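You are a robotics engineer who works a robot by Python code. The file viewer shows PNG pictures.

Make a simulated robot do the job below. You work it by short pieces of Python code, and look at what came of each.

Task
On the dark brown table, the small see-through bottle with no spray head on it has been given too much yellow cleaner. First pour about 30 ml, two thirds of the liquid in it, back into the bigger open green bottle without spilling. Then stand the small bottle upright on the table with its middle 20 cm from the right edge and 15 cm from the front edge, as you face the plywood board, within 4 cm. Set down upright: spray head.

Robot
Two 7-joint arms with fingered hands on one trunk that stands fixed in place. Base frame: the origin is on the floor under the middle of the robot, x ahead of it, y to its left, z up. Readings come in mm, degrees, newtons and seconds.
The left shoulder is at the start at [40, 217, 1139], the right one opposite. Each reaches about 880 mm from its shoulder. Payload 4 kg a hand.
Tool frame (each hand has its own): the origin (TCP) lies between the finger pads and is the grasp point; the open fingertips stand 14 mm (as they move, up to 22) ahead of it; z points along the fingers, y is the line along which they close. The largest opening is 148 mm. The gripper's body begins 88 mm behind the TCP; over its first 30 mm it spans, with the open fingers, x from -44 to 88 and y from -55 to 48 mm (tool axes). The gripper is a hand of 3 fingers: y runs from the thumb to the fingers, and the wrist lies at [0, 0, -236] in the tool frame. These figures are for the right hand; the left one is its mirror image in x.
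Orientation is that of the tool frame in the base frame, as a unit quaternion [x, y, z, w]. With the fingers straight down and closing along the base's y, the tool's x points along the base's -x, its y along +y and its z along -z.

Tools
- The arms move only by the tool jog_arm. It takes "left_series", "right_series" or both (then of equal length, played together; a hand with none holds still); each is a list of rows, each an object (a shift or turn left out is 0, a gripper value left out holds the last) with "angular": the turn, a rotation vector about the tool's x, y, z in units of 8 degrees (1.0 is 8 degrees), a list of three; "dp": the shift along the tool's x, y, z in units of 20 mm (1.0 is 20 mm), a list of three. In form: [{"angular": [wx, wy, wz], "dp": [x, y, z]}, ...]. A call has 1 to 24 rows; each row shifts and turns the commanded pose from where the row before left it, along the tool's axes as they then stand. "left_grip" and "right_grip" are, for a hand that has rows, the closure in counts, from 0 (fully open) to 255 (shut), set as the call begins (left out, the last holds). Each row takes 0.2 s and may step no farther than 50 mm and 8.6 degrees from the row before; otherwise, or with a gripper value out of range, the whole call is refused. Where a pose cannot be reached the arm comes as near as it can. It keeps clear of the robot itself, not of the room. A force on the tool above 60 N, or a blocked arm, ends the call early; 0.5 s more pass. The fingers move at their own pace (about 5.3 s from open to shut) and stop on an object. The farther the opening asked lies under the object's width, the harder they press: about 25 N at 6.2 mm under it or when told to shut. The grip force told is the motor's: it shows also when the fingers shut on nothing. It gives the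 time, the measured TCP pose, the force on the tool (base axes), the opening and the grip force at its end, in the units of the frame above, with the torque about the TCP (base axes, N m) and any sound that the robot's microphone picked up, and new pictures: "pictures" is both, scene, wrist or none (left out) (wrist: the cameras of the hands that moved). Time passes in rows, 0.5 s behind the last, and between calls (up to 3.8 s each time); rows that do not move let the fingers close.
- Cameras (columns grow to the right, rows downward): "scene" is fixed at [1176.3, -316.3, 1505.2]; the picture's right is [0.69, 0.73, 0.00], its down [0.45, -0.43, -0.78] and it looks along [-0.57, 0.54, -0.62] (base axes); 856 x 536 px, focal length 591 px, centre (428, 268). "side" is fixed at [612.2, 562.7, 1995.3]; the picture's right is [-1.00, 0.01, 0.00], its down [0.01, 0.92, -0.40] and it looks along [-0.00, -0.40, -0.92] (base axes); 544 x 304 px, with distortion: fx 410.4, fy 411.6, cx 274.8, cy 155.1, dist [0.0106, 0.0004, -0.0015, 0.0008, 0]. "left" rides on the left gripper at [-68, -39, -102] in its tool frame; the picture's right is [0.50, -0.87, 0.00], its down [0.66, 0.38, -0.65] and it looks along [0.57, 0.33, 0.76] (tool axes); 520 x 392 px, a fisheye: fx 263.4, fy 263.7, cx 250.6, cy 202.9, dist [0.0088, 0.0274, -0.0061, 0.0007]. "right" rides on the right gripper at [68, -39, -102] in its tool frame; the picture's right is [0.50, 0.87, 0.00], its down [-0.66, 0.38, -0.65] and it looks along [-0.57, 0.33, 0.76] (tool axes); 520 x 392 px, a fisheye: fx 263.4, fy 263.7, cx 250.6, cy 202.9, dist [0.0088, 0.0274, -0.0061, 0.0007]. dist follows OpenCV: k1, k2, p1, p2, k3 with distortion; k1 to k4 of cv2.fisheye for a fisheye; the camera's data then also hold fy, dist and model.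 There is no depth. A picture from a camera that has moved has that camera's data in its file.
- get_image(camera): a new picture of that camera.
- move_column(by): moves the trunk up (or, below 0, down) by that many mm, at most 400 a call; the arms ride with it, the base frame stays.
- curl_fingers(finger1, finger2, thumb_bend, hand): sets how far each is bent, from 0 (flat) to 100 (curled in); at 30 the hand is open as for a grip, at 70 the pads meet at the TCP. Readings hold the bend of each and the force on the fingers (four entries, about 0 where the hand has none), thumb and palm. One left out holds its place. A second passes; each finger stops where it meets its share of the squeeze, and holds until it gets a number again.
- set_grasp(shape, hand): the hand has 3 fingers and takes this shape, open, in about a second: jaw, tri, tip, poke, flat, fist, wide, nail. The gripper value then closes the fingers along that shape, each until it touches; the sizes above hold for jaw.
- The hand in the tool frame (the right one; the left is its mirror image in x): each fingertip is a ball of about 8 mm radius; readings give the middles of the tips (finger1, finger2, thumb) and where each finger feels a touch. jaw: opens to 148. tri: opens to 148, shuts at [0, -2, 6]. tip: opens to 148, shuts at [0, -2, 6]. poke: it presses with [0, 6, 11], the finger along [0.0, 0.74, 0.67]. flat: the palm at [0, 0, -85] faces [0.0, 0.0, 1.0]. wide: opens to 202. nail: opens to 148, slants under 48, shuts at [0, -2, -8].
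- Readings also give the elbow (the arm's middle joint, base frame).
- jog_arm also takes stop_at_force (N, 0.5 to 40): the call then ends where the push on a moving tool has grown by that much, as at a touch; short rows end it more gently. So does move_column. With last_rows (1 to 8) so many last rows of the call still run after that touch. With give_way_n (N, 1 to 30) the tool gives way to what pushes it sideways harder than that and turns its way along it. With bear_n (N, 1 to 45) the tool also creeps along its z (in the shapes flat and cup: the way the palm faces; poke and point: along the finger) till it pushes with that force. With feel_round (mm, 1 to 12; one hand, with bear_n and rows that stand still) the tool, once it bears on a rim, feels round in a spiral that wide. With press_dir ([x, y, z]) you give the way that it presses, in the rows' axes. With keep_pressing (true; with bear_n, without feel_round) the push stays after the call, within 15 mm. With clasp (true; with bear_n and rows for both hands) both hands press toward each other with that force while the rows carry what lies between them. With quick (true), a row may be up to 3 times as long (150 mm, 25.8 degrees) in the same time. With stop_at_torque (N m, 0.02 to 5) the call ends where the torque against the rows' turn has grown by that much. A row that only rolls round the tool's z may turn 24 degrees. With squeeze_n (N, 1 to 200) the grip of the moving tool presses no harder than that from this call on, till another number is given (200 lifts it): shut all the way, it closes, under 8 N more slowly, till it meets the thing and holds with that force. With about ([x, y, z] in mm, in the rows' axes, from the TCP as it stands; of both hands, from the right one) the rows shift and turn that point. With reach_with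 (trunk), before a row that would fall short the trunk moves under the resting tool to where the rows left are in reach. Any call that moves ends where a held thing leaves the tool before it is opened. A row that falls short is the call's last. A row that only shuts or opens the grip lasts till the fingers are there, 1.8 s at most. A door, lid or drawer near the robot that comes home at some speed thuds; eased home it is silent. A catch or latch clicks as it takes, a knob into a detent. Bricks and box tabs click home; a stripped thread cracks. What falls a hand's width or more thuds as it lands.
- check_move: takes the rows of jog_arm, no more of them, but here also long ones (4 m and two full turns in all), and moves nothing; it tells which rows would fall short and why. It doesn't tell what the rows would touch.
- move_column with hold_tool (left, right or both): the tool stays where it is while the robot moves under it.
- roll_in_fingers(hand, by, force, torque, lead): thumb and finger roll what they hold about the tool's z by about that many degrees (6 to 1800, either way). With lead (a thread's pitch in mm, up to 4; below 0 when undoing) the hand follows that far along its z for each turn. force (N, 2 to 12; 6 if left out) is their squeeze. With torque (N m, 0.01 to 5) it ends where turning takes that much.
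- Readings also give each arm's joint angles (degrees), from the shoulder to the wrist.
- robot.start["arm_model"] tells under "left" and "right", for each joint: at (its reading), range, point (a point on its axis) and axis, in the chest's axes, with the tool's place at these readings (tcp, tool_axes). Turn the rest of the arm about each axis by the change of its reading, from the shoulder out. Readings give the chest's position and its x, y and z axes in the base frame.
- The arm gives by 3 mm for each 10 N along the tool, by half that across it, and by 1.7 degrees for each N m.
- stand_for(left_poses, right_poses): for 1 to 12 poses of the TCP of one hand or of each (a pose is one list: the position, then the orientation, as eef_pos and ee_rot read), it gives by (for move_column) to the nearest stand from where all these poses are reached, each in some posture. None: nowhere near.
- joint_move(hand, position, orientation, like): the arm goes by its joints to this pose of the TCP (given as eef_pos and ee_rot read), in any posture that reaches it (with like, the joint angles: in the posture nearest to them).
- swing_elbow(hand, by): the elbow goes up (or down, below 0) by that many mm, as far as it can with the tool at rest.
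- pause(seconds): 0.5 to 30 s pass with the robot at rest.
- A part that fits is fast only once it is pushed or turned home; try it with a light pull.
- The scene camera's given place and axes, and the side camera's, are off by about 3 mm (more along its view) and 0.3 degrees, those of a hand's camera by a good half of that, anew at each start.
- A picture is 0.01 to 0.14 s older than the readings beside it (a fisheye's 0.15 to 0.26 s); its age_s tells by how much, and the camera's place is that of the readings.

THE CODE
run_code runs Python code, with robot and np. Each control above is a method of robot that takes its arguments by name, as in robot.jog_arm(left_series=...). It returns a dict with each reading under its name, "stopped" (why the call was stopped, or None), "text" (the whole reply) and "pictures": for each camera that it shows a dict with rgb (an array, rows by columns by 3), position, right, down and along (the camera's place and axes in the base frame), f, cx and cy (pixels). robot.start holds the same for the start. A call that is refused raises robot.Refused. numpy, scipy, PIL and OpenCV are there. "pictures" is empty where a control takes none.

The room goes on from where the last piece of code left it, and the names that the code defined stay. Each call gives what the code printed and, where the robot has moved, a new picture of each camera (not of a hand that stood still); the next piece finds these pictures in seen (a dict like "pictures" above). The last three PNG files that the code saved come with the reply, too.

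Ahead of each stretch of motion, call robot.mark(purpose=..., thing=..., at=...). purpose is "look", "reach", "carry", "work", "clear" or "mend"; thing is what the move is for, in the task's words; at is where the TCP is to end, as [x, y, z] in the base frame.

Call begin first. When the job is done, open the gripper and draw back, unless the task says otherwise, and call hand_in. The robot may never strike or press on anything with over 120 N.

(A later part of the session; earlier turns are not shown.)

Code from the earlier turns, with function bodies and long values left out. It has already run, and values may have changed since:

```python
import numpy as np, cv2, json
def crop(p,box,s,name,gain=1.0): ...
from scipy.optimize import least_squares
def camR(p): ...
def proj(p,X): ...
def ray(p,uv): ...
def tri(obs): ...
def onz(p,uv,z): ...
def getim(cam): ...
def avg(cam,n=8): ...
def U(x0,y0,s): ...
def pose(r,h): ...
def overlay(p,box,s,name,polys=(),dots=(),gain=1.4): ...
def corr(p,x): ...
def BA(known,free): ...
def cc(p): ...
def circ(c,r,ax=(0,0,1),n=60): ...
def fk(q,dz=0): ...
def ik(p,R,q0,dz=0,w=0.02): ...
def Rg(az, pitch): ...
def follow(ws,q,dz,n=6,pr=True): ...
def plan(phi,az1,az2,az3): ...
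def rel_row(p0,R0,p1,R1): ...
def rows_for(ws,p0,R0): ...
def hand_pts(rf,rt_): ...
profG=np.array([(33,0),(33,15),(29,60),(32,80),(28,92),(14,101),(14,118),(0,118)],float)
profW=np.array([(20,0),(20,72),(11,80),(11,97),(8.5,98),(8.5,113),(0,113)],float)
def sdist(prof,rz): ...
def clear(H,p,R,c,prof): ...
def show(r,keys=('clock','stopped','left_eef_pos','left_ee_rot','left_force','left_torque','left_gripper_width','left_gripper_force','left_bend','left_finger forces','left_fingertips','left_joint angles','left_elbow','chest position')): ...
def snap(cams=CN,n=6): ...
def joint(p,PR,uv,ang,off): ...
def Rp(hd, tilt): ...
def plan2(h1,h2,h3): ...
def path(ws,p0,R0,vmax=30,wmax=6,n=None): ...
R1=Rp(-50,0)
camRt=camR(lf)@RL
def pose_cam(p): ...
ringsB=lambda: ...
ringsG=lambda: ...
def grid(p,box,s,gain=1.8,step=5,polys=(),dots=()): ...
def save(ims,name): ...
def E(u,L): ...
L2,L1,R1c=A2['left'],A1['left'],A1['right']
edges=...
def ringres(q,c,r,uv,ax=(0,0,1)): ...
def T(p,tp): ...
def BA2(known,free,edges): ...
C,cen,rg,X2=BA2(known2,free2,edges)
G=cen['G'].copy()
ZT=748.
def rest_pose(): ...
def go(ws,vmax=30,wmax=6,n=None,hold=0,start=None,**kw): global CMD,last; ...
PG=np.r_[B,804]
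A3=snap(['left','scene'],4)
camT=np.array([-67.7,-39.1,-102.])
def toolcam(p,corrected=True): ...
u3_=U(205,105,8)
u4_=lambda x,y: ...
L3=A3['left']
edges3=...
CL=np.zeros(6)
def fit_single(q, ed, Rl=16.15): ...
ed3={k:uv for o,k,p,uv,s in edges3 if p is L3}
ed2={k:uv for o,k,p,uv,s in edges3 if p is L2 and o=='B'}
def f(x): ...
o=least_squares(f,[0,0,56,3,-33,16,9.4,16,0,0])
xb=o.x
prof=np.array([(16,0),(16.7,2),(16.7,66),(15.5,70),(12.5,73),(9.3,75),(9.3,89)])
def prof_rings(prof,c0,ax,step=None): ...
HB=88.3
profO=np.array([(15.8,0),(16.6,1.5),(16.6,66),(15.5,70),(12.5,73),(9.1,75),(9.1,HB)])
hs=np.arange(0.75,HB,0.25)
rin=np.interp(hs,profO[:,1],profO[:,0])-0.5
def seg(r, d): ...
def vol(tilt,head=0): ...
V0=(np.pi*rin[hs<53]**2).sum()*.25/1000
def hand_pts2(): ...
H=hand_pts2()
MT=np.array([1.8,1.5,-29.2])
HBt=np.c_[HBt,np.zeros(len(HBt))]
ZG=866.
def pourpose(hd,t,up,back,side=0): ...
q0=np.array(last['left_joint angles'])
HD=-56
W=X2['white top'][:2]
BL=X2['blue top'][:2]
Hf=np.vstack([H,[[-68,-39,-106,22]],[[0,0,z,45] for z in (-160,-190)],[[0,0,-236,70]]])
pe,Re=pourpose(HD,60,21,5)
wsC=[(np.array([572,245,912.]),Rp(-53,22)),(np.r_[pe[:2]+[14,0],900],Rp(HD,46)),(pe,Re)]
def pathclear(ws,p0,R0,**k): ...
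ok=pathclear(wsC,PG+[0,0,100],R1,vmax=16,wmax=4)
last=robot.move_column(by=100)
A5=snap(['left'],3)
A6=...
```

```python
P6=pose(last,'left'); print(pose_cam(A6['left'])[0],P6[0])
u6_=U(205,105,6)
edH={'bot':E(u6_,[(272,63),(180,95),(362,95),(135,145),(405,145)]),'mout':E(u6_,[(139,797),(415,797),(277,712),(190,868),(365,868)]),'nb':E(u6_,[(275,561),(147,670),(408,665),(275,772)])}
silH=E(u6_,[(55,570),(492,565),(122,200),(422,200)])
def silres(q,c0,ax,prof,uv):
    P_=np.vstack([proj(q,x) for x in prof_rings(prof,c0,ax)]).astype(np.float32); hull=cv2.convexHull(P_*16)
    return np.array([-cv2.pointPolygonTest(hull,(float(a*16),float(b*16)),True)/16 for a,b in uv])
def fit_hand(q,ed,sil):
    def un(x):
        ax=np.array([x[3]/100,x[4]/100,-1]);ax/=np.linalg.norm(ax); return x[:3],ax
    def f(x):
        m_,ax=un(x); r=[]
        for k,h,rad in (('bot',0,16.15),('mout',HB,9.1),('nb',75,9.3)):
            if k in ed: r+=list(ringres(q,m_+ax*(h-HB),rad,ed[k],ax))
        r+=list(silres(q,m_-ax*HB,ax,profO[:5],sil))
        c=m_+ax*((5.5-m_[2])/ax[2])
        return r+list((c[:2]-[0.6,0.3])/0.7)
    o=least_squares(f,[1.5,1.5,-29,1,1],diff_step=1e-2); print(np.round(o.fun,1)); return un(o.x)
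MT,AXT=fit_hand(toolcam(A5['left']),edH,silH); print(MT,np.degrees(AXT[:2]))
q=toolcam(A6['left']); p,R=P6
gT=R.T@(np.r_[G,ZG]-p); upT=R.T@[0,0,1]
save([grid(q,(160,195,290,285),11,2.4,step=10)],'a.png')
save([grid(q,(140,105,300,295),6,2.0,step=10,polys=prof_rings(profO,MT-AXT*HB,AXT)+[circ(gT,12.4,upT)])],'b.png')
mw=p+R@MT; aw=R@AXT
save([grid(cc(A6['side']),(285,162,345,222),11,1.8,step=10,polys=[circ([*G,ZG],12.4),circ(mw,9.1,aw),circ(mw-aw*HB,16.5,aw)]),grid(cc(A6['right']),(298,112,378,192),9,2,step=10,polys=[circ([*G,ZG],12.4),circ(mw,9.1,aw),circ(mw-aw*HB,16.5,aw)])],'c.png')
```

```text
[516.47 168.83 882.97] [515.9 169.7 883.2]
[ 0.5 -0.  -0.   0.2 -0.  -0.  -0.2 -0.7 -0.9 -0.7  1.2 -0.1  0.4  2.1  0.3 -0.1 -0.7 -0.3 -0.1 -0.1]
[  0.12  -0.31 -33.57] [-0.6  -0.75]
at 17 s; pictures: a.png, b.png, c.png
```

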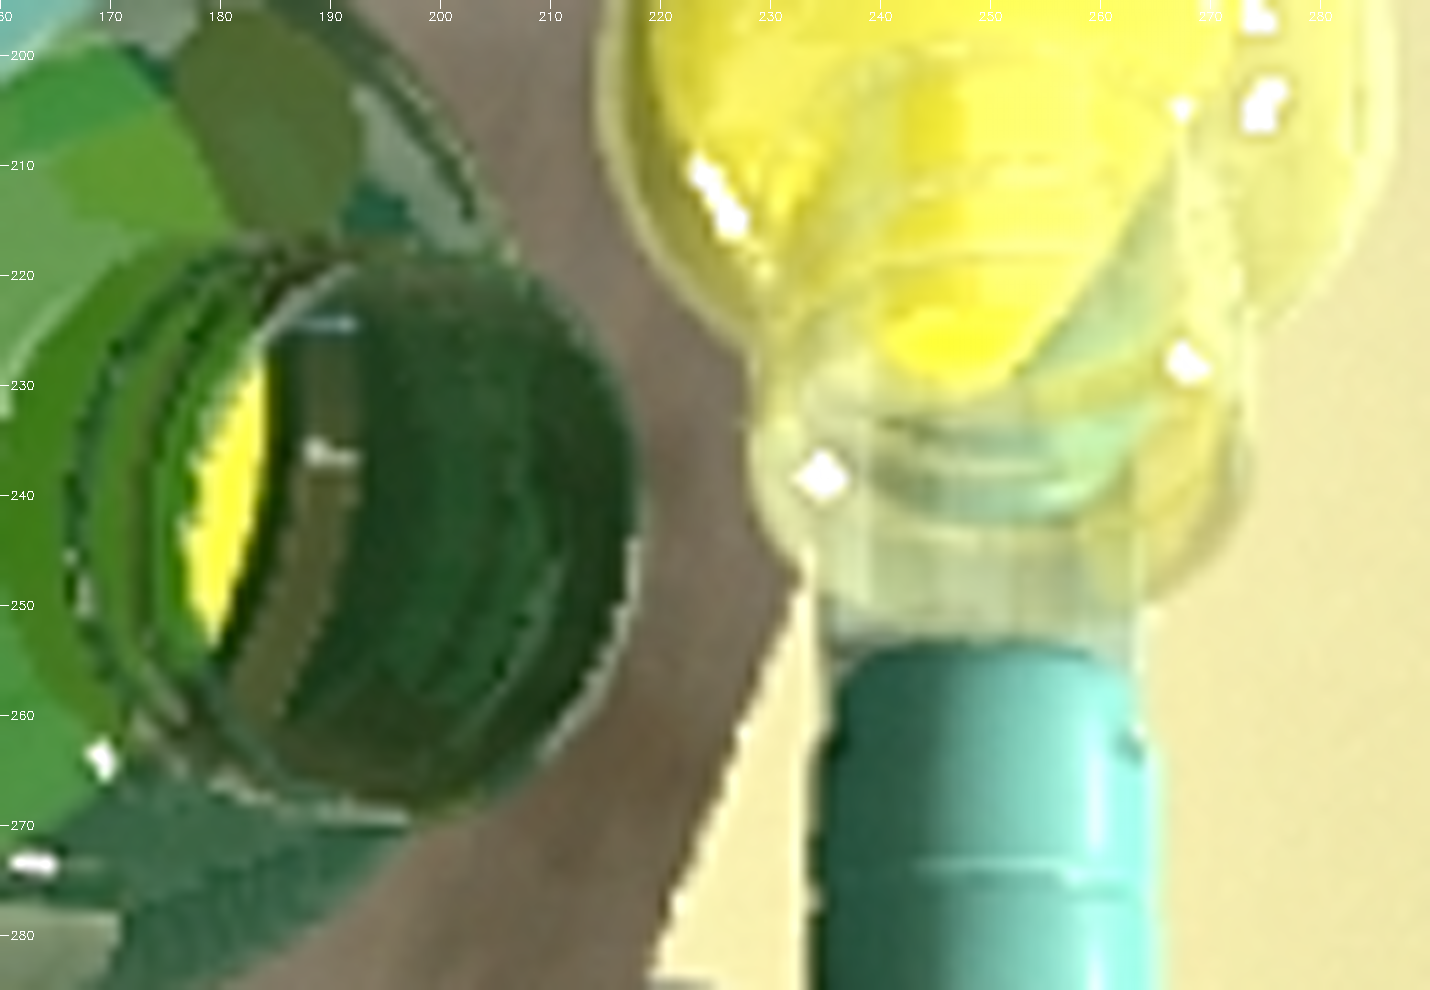

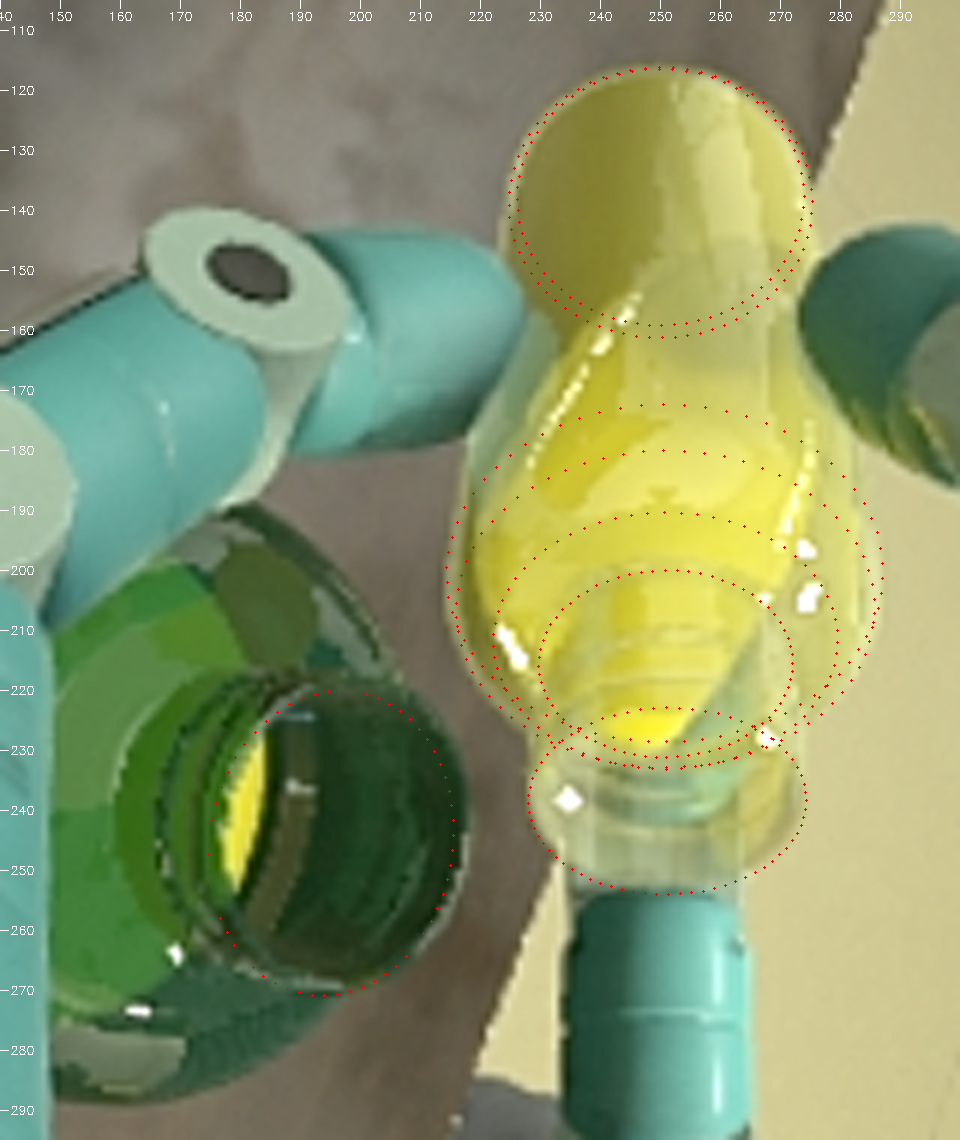

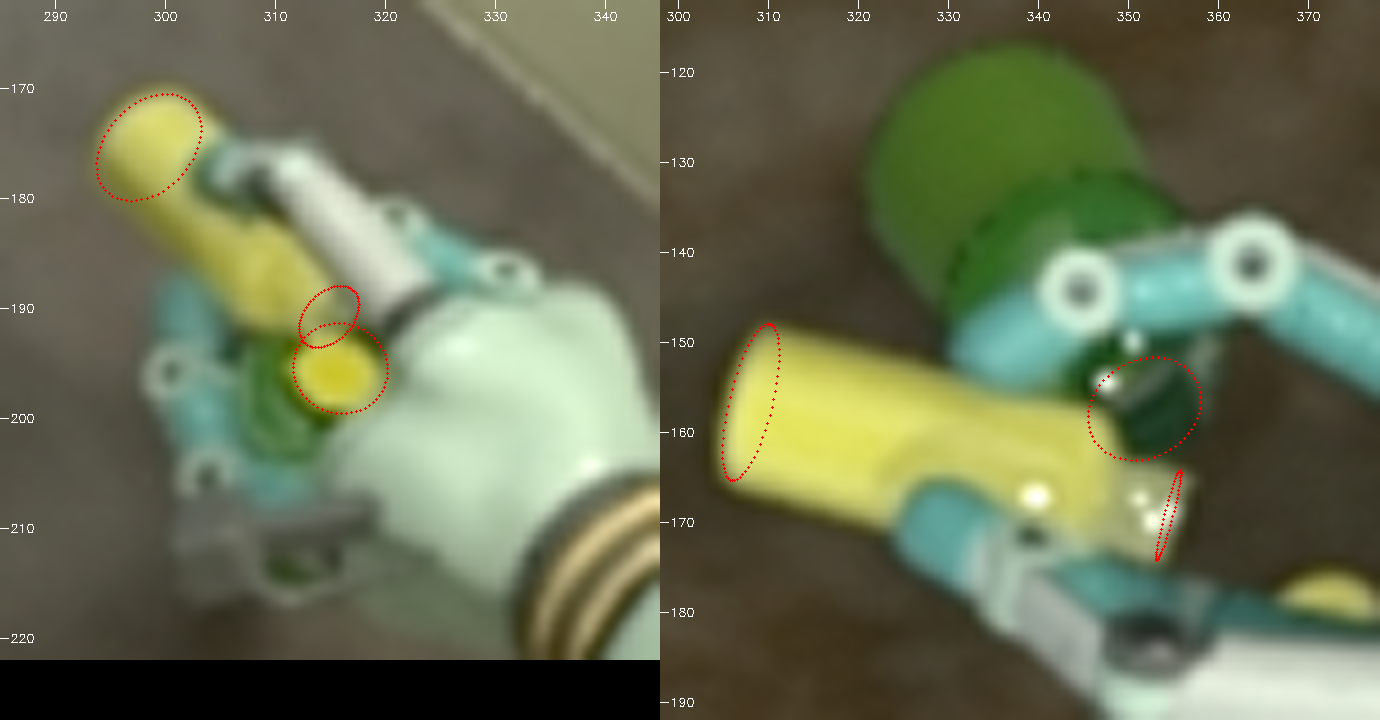

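```python
ug=U(160,195,11)
rimE=E(ug,[(183,525),(205,440),(260,345),(345,272),(520,272),(605,360),(636,480),(625,610),(560,735),(450,805),(280,770),(212,655)])
def fit_rim(q,R,g0,uv,sig=1.5):
    upT=R.T@[0,0,1]
    o=least_squares(lambda x:np.r_[ringres(q,x[:3],x[3],uv,upT)/0.6,(x[:3]-g0)/sig,(x[3]-12.4)/.3],np.r_[g0,12.4],diff_step=1e-2); print(o.fun.round(1),o.x); return o.x[:3]
pc=(P6[0]+pose_cam(A6['left'])[0])/2; Rc=CMD[1]
gT=fit_rim(q,Rc,Rc.T@(np.r_[G,ZG]-pc),rimE); Gw=pc+Rc@gT; print(Gw,G,ZG)
G0=G.copy(); G=Gw[:2].copy(); ZG=Gw[2]
MT=np.array([0.5,-0.1,-33.2]); AXT=np.array([0,-0.008,-1.]); AXT/=np.linalg.norm(AXT)
HBt=np.vstack([circ(MT+AXT*(h-HB),np.interp(h,profO[:,1],profO[:,0])+(0.7 if h>75 else 0),AXT,n=36) for h in np.r_[0:60:10,60:HB:2,HB]]); HBt=np.c_[HBt,np.zeros(len(HBt))]
profG=np.array([(34,0),(34,15),(29,55),(29.5,62),(32,76),(31,84),(27,92),(20,97.5),(14,100),(14,116),(13,ZG-ZT),(0,ZG-ZT)],float)
print('lip now',pc+Rc@(MT+[0,9.1,0])-Gw)
for t,up,back in [(65,13,3),(71,8.5,3),(75,7.5,3),(80,6.5,3),(86,5.5,3)]:
    p,R=pourpose(HD,t,up,back); print(t,up,'hand %.1f bottle %.1f'%(clear(H,p,R,G,profG),clear(HBt,p,R,G,profG)))
ws=[pourpose(HD,71,8.5,3)]
robot.mark(purpose='work',thing='pour yellow cleaner from the small bottle into the green bottle',at=pourpose(HD,88,5.5,3)[0].round(0).tolist())
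go(ws,n=8,start=(pc,Rc))
A7=snap()
def views(A,extra=()):
    p,R=CMD; q=toolcam(A['left']); gT=R.T@(np.r_[G,ZG]-p); upT=R.T@[0,0,1]; lip=MT+[0,8.6,0]
    drop=np.array([lip-upT*k for k in np.linspace(0,(lip-gT)@upT,12)])
    save([grid(q,(150,105,300,290),5,1.7,step=10),grid(q,(150,105,300,290),5,2.0,step=10,polys=[circ(MT,9.1,AXT),circ(MT-AXT*HB,16.2,AXT),circ(gT,12.4,upT),drop]+list(extra),dots=[gT])],'a.png')
    mw=p+R@MT; aw=R@AXT; po=[circ([*G,ZG],12.4),circ(mw,9.1,aw)]
    save([grid(cc(A['side']),(285,155,345,215),11,1.6,step=10),grid(cc(A['right']),(298,120,378,200),9,1.8,step=10)],'b.png')
views(A7); print(pose_cam(A7['left'])[0]-CMD[0])
```

```text
[ 1.1  0.3 -0.3 -0.2  0.1  0.3 -0.3  0.   0.3 -0.   0.1 -1.  -0.1 -1.1  0.8  0.3] [  3.24  30.63 -20.5   12.49]
[495.01 194.87 866.81] [493.83 196.36] 866.0
lip now [ 2.17  1.68 25.08]
65 13 hand 12.2 bottle 3.3
71 8.5 hand 10.9 bottle 3.3
75 7.5 hand 11.2 bottle 3.9
80 6.5 hand 11.4 bottle 4.0
86 5.5 hand 11.5 bottle 4.0
clock: 19.1
left_eef_pos: [514.7, 164.5, 872.3]
left_ee_rot: [-0.239, 0.779, -0.555, 0.169]
left_force: [-0.1, -0.3, -0.3]
left_torque: [0.03, 0.0, -0.01]
left_gripper_width: 29.3
left_gripper_force: 12.1
left_shape: jaw
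left_bend: [63.0, 63.0, 62.0]
left_finger forces: [10.5, 11.4, 0.1, 0.0, 10.4, 0.0]
left_fingertips: [[-17.1, 11.0, 5.8], [18.2, 10.7, 5.0], [-0.3, -21.7, 4.9]]
left_touch: [[-14.1, 9.5, 6.4], [14.0, 7.2, 5.8], [-0.9, -16.9, 5.1]]
left_joint angles: [29.9, 58.1, -40.8, 115.1, -98.1, 32.4, -37.6]
left_elbow: [162.2, 515.2, 937.9]
left joints allow a turn about the tool's z of: [130.0, -260.0]
trunk travel left (down, up): [-280.0, 226.0]
chest position: [4.6, 0.6, 1109.2]
chest axes: [[1.0, 0.0, -0.0041], [0.0, 1.0, -0.0013], [0.0041, 0.0013, 1.0]]
rows 8 miss [-1.6   0.29 -0.71] [0.02 0.15 0.03]
[-1.16  0.2   0.55]
at 20 s; pictures: scene, left, side, a.png, b.png
```

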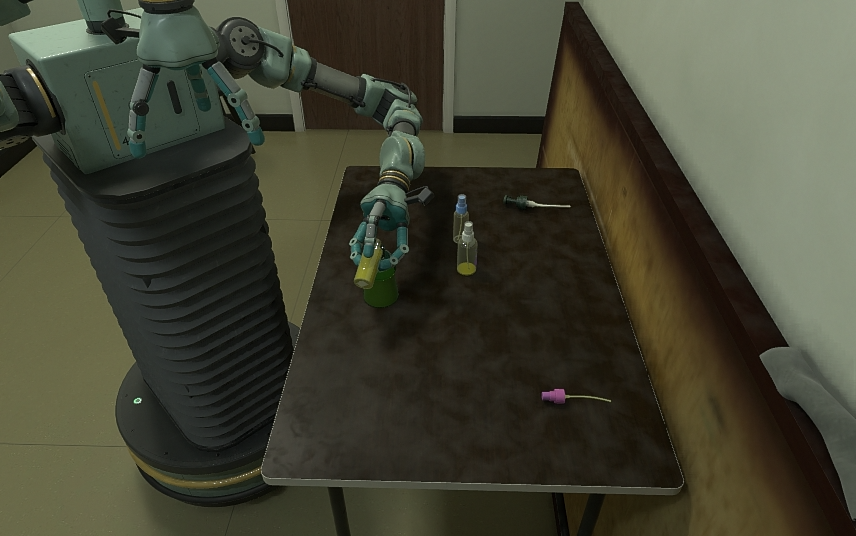

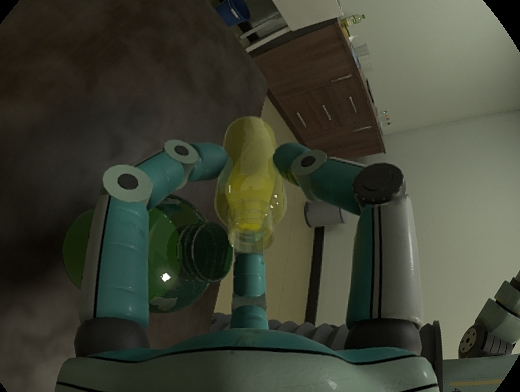

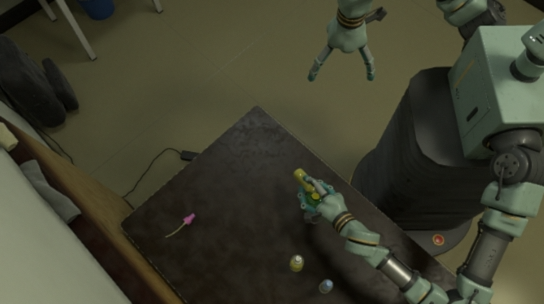

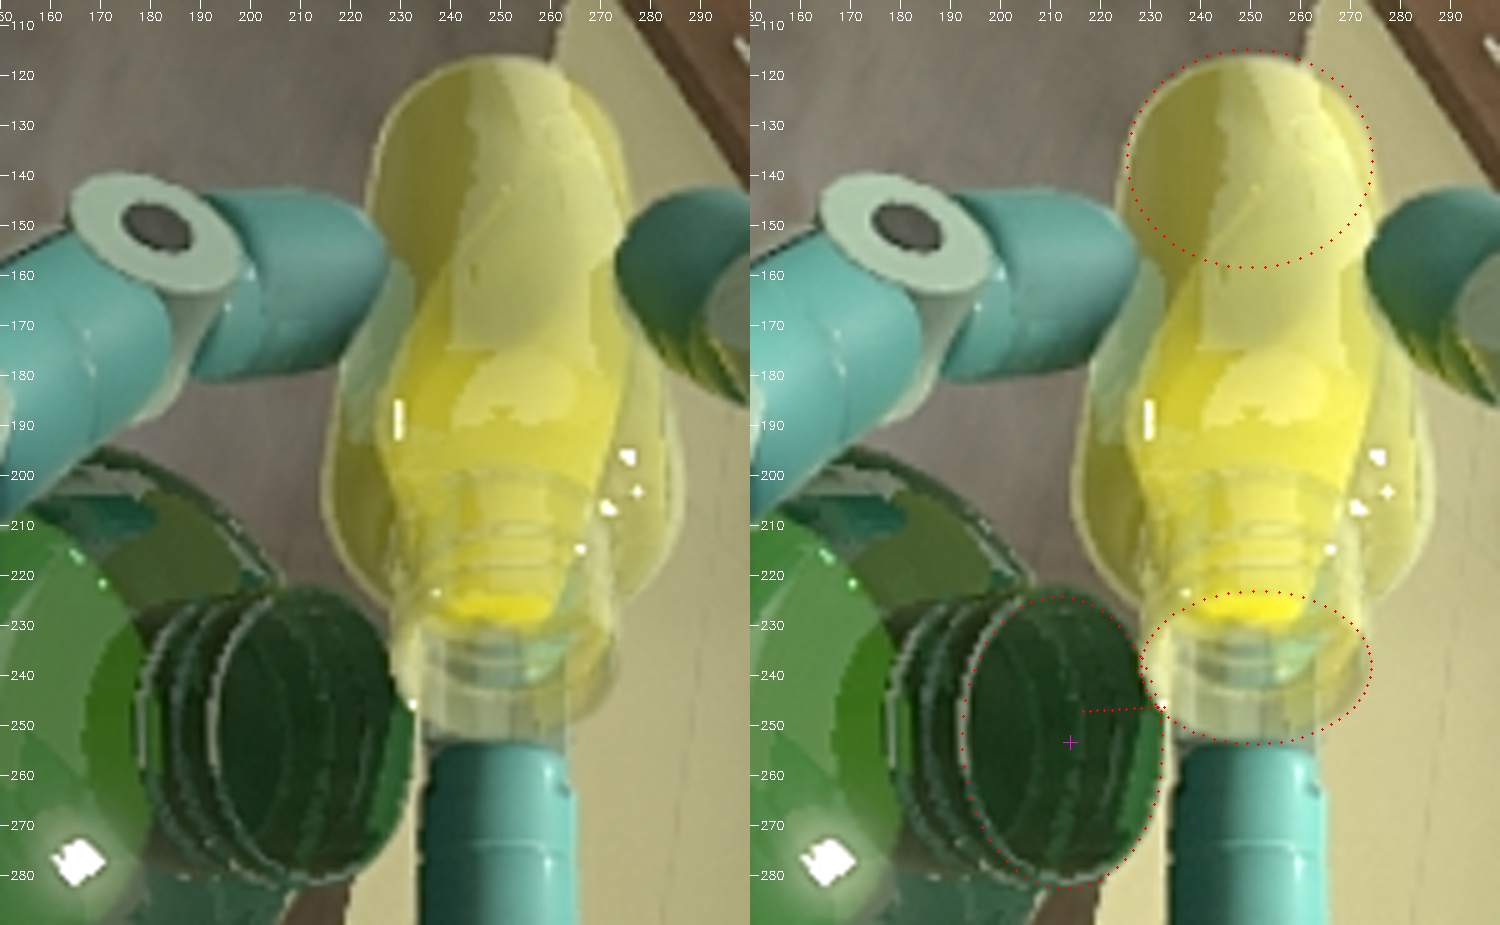

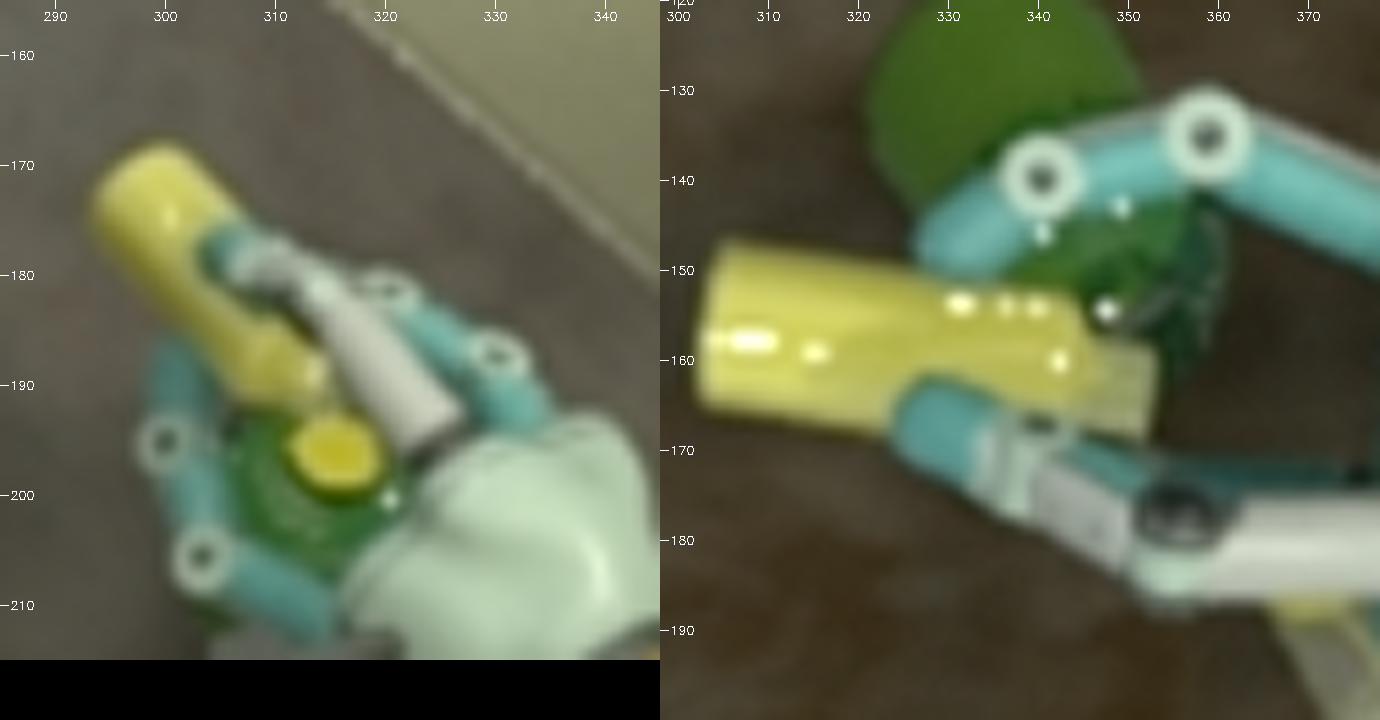

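```python
MT=np.array([0.3,-0.2,-33.4]); AXT=np.array([-0.009,-0.012,-1.]); AXT/=np.linalg.norm(AXT)
from scipy.optimize import brentq
def surf(V,R,n=2):
    upT=R.T@[0,0,1]; ct=upT@AXT; st=np.sqrt(1-ct*ct); u=(upT-ct*AXT)/st; v=np.cross(AXT,u)
    lev=brentq(lambda l:seg(rin,(l-hs*ct)/st).sum()*.25/1000-V,-30,100); d=(lev-hs*ct)/st; k=np.abs(d)<rin
    w=np.sqrt(rin[k]**2-d[k]**2); c=MT+np.outer(hs[k]-HB,AXT)+np.outer(d[k],u)
    return np.vstack([(c+np.outer(w,v))[::n*2],(c-np.outer(w,v))[::n*2]]), lev-(HB*ct-rin[-1]*st), np.degrees(np.arccos(ct))
def enh(q,box,s,polys=()):
    x0,y0,x1,y1=box; q=dict(q); c=q['rgb'].astype(np.float32); g_=c[...,:2].mean(2); 
    lo,hi=np.percentile(g_[y0:y1,x0:x1],[12,99]); q['rgb']=np.clip((c-lo*0.6)/(hi-lo*0.6),0,1)**1.5*255
    return grid(q,box,s,1.0,step=10,polys=polys)
s6=surf(V0,Rp(HD,60)); s7=surf(V0,CMD[1]); print(s6[1:],s7[1:])
bx=(208,110,292,258)
save([enh(toolcam(A6['left']),bx,6,[s6[0]]),enh(toolcam(A7['left']),bx,6),enh(toolcam(A7['left']),bx,6,[s7[0]])],'a.png')
```

```text
(np.float64(-10.406112567798452), np.float64(59.313860469540984)) (np.float64(-2.677428717801643), np.float64(70.31331375467902))
at 20 s; pictures: a.png
```

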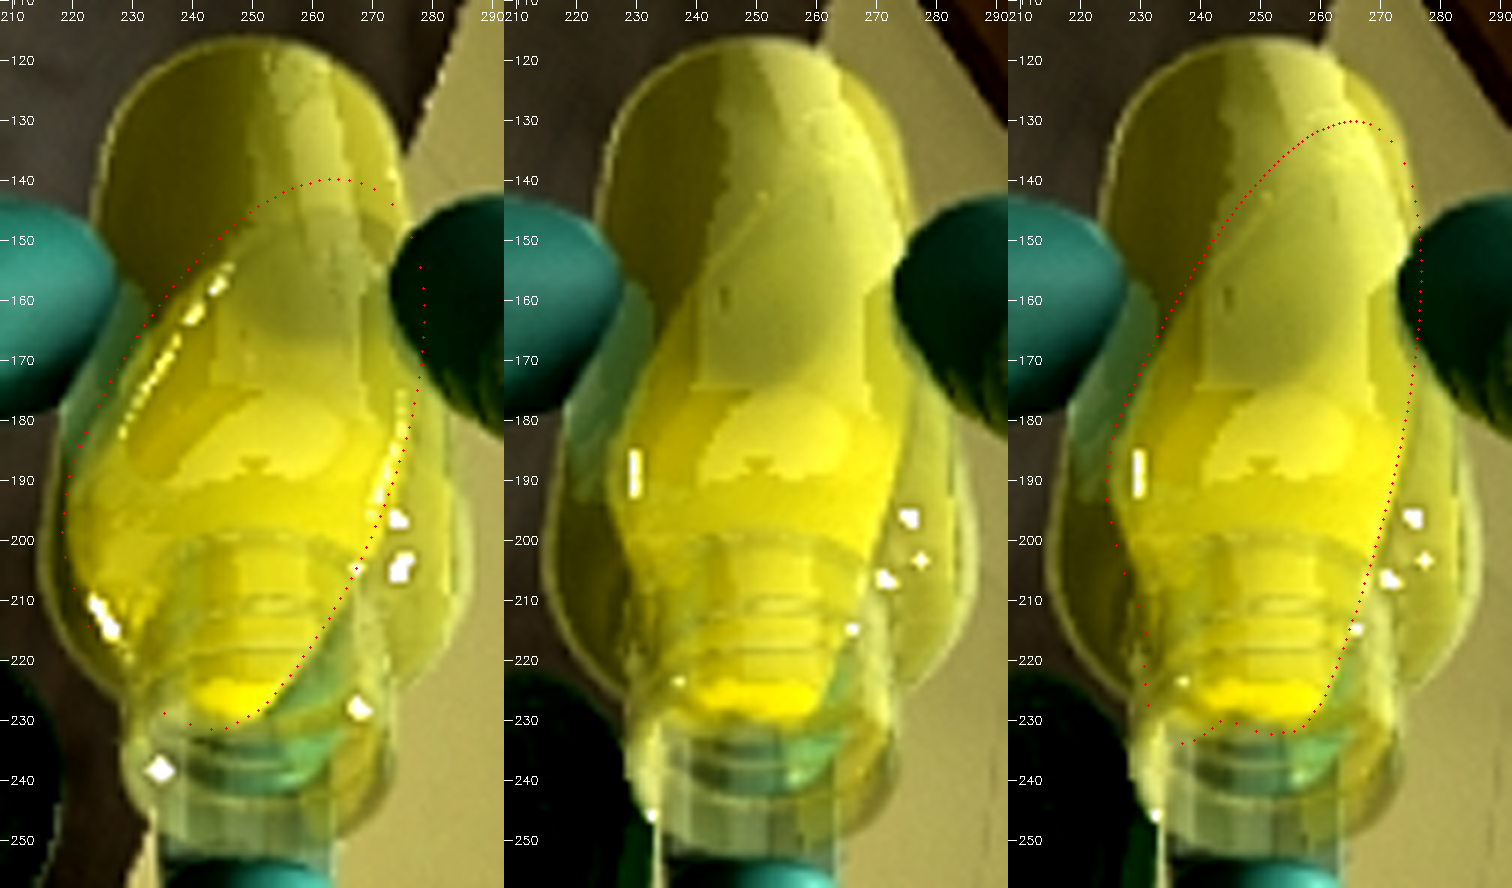

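```python
def upf(t): return float(np.interp(t,[60,65,71,75,80,86,95],[18,13,8.5,7.5,6.5,5.7,5.5]))
def tilt(t0,t1,n,hold=0,**kw):
    global last,CMD
    ws=[pourpose(HD,t,upf(t),3) for t in np.linspace(t0,t1,n+1)[1:]]
    last=robot.jog_arm(left_series=rows_for(ws,*CMD)+[{'dp':[0,0,0]}]*hold,pictures='both',**kw); CMD=ws[-1]; show(last)
    p,R=pose(last,'left'); print('miss',p-CMD[0],'tool tilt',np.degrees(np.arccos(-R[2,2])))
    return last
r8=tilt(71,81,20)
A8=snap(); views(A8)
bx=(170,110,292,295)
save([grid(toolcam(r8['pictures']['left']),bx,6,1.7,step=10),grid(toolcam(A8['left']),bx,6,1.7,step=10,polys=[surf(32,CMD[1])[0]])],'c.png')
```

```text
clock: 24.0
left_eef_pos: [515.7, 163.5, 876.6]
left_ee_rot: [-0.221, 0.728, -0.62, 0.192]
left_force: [0.3, -0.3, -0.6]
left_torque: [0.03, 0.01, 0.03]
left_gripper_width: 29.3
left_gripper_force: 11.6
left_shape: jaw
left_bend: [63.0, 63.0, 62.0]
left_finger forces: [10.5, 11.4, 0.1, 0.1, 10.5, 0.1]
left_fingertips: [[-17.1, 11.0, 5.8], [18.2, 10.7, 5.0], [-0.3, -21.7, 4.9]]
left_touch: [[-14.1, 8.1, 6.0], [13.6, 6.7, 5.3], [-1.2, -17.1, 4.7]]
left_joint angles: [19.9, 53.5, -31.6, 112.0, -79.7, 28.7, -59.9]
left_elbow: [145.0, 499.7, 903.0]
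left joints allow a turn about the tool's z of: [110.0, -360.0]
trunk travel left (down, up): [-280.0, 226.0]
chest position: [4.5, 0.5, 1109.1]
chest axes: [[1.0, 0.0, -0.0039], [0.0, 1.0, -0.0013], [0.0039, 0.0013, 1.0]]
miss [-0.46 -0.54 -0.14] tool tilt 80.93545735708997
at 25 s; pictures: scene, left, side, a.png, b.png, c.png
```

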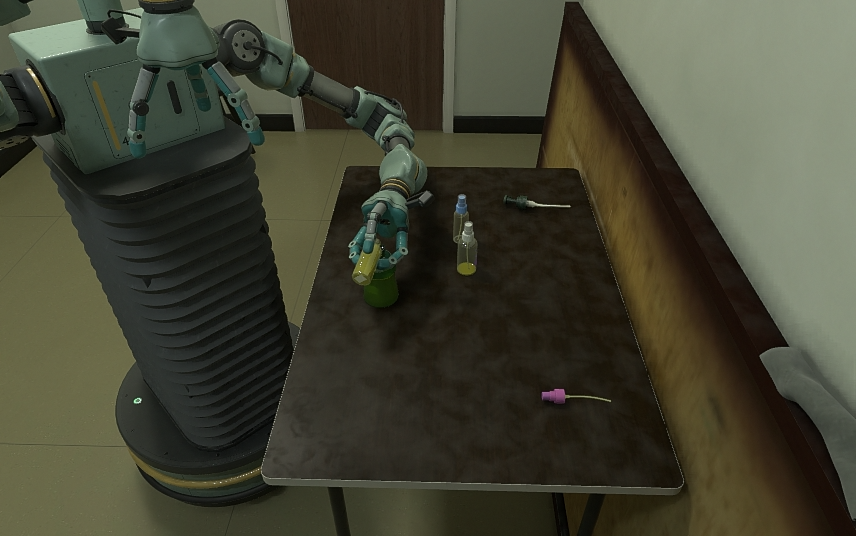

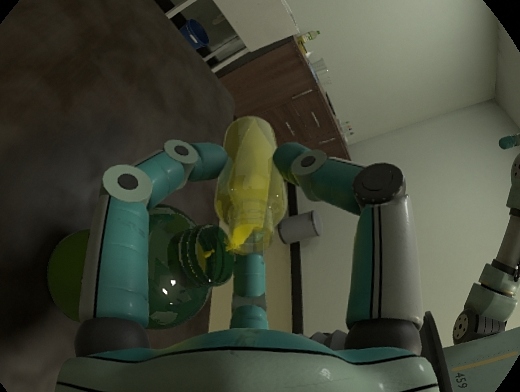

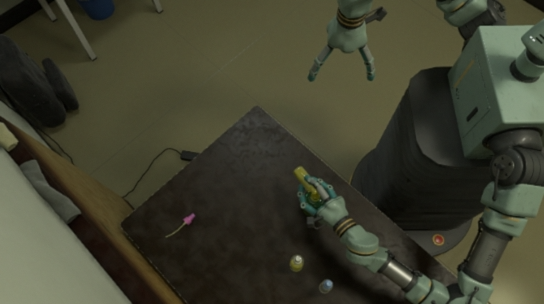

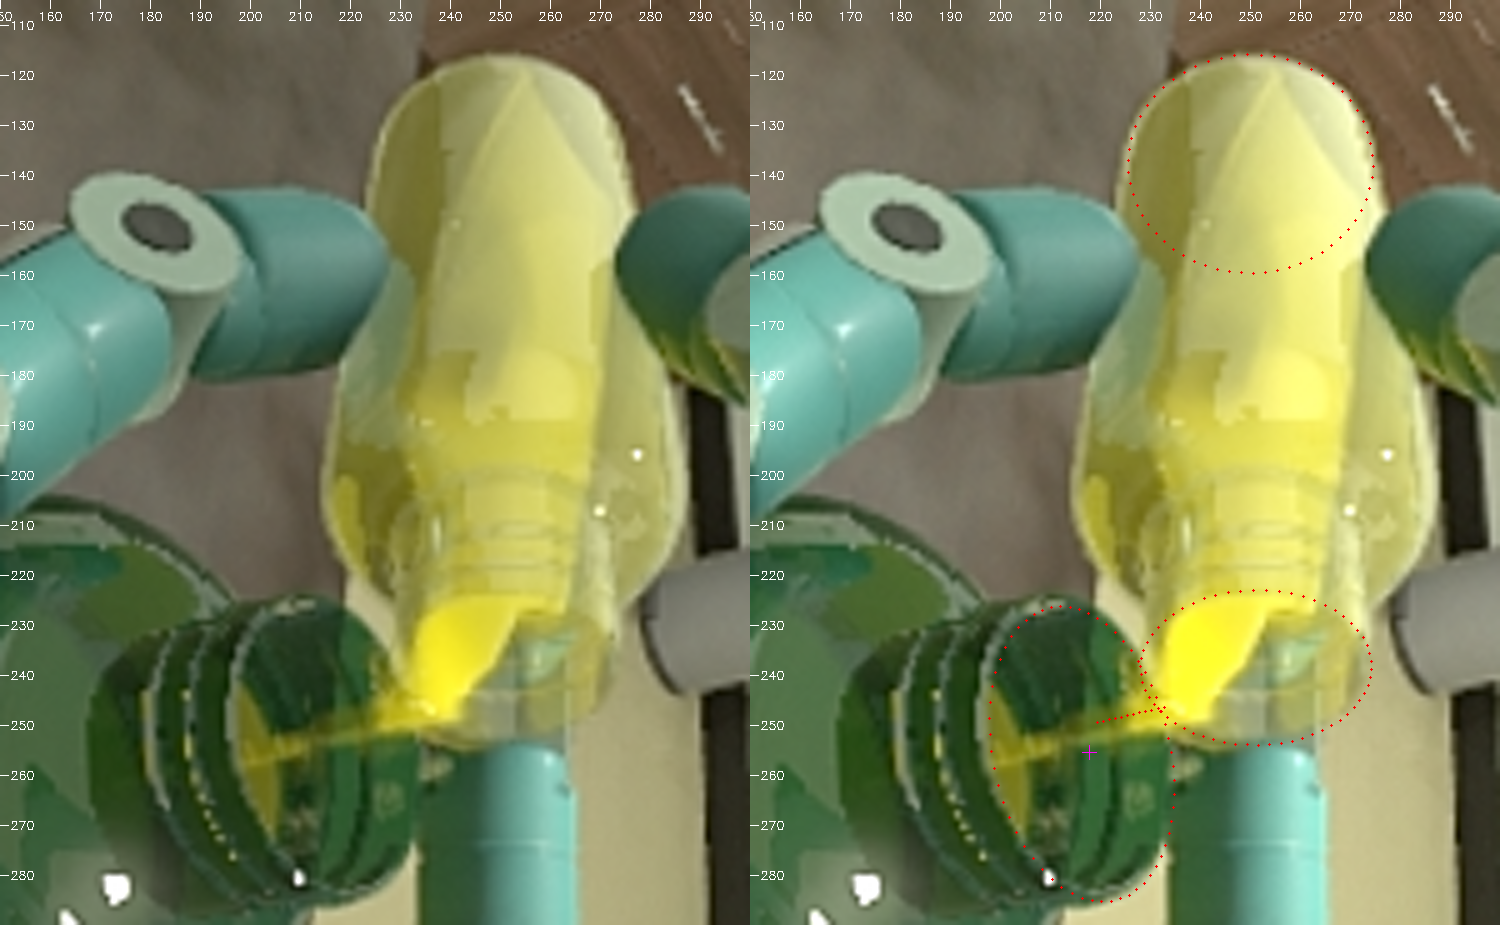

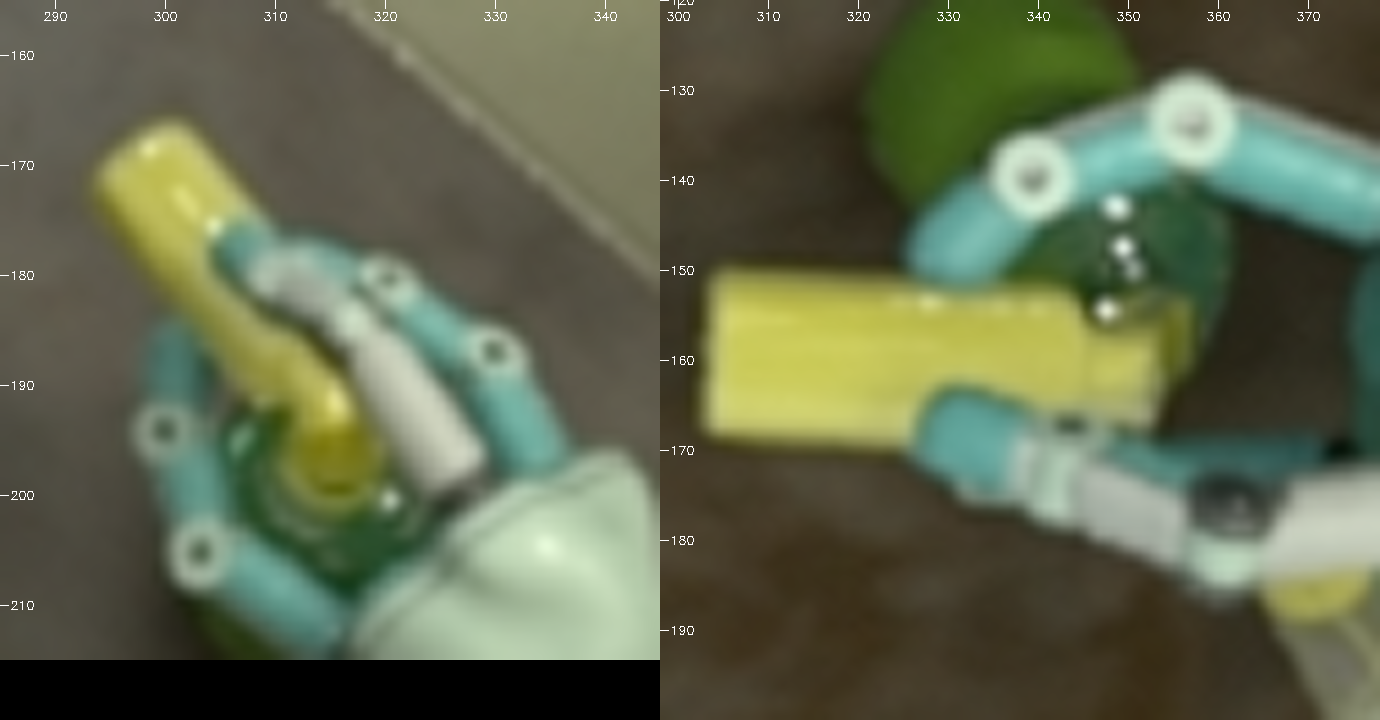

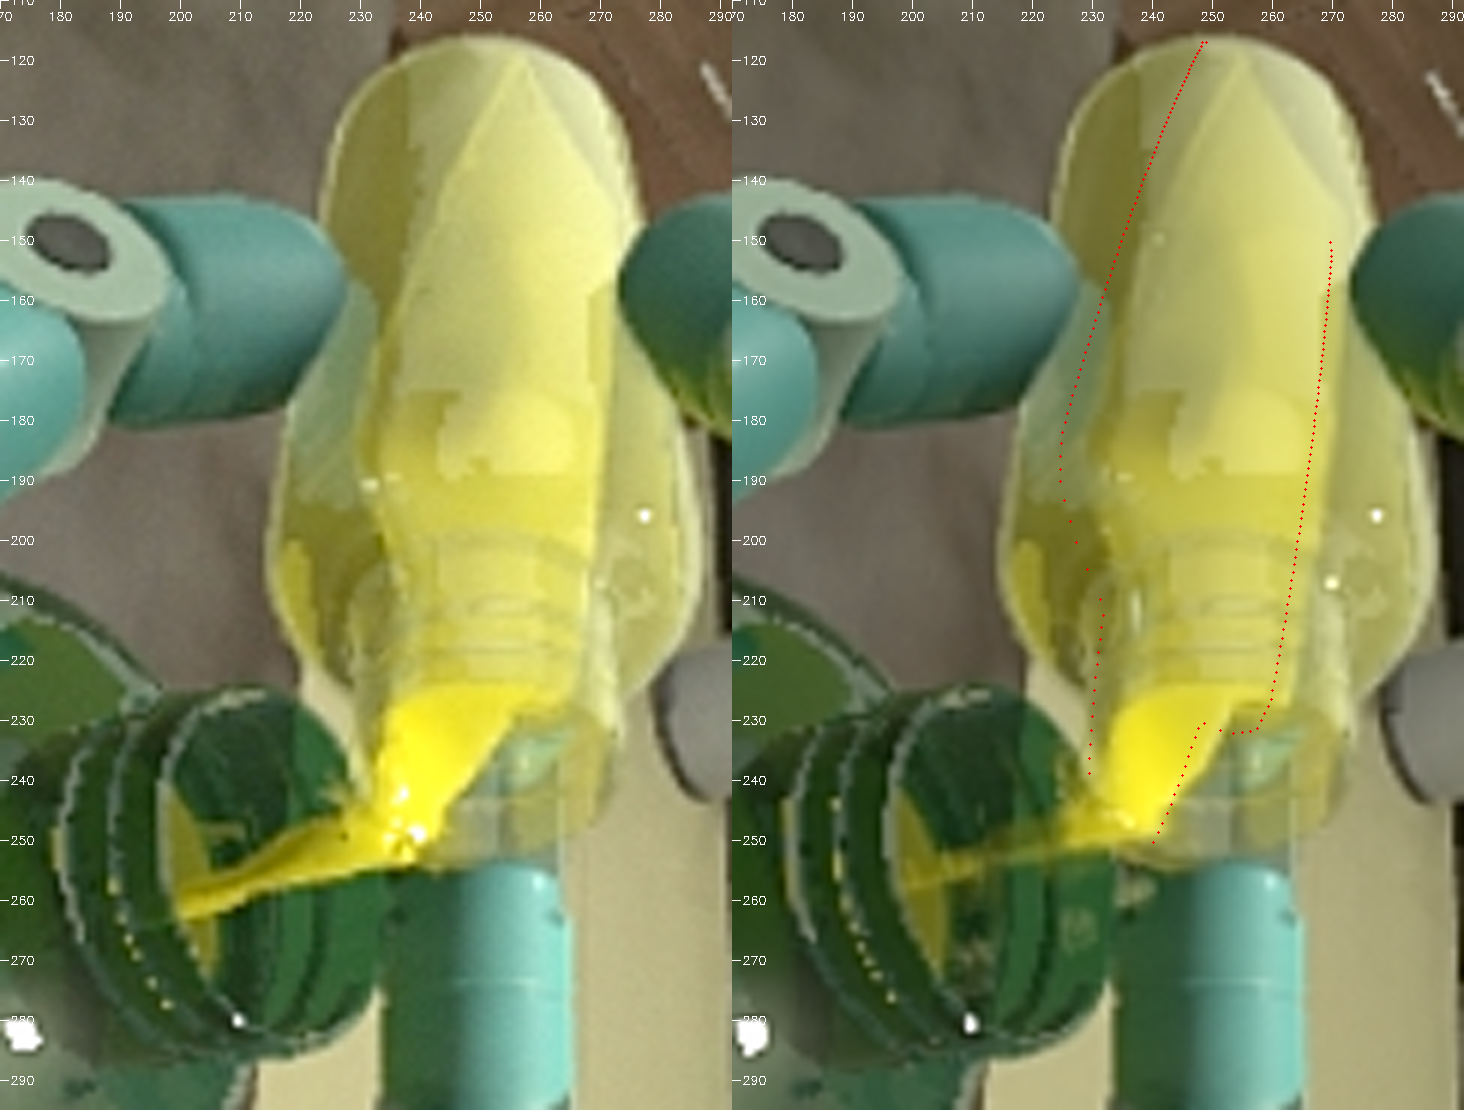

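```python
A9=snap(n=1)
bx=(150,110,292,320)
save([grid(toolcam(A9['left']),bx,5,2.0,step=10),grid(toolcam(A9['left']),bx,5,1.7,step=10,polys=[surf(36,CMD[1])[0]])],'a.png')
save([grid(cc(A9['side']),(285,155,345,215),8,1.6,step=10),grid(cc(A9['right']),(298,120,368,190),7,1.8,step=10),grid(A9['scene'],(340,230,415,320),7,1.6,step=10)],'b.png')
save([grid(A7['left'],(40,180,250,340),3.5,2.2,step=10),grid(A9['left'],(40,180,250,340),3.5,2.2,step=10)],'c.png')
```

```text
at 27 s; pictures: a.png, b.png, c.png
```

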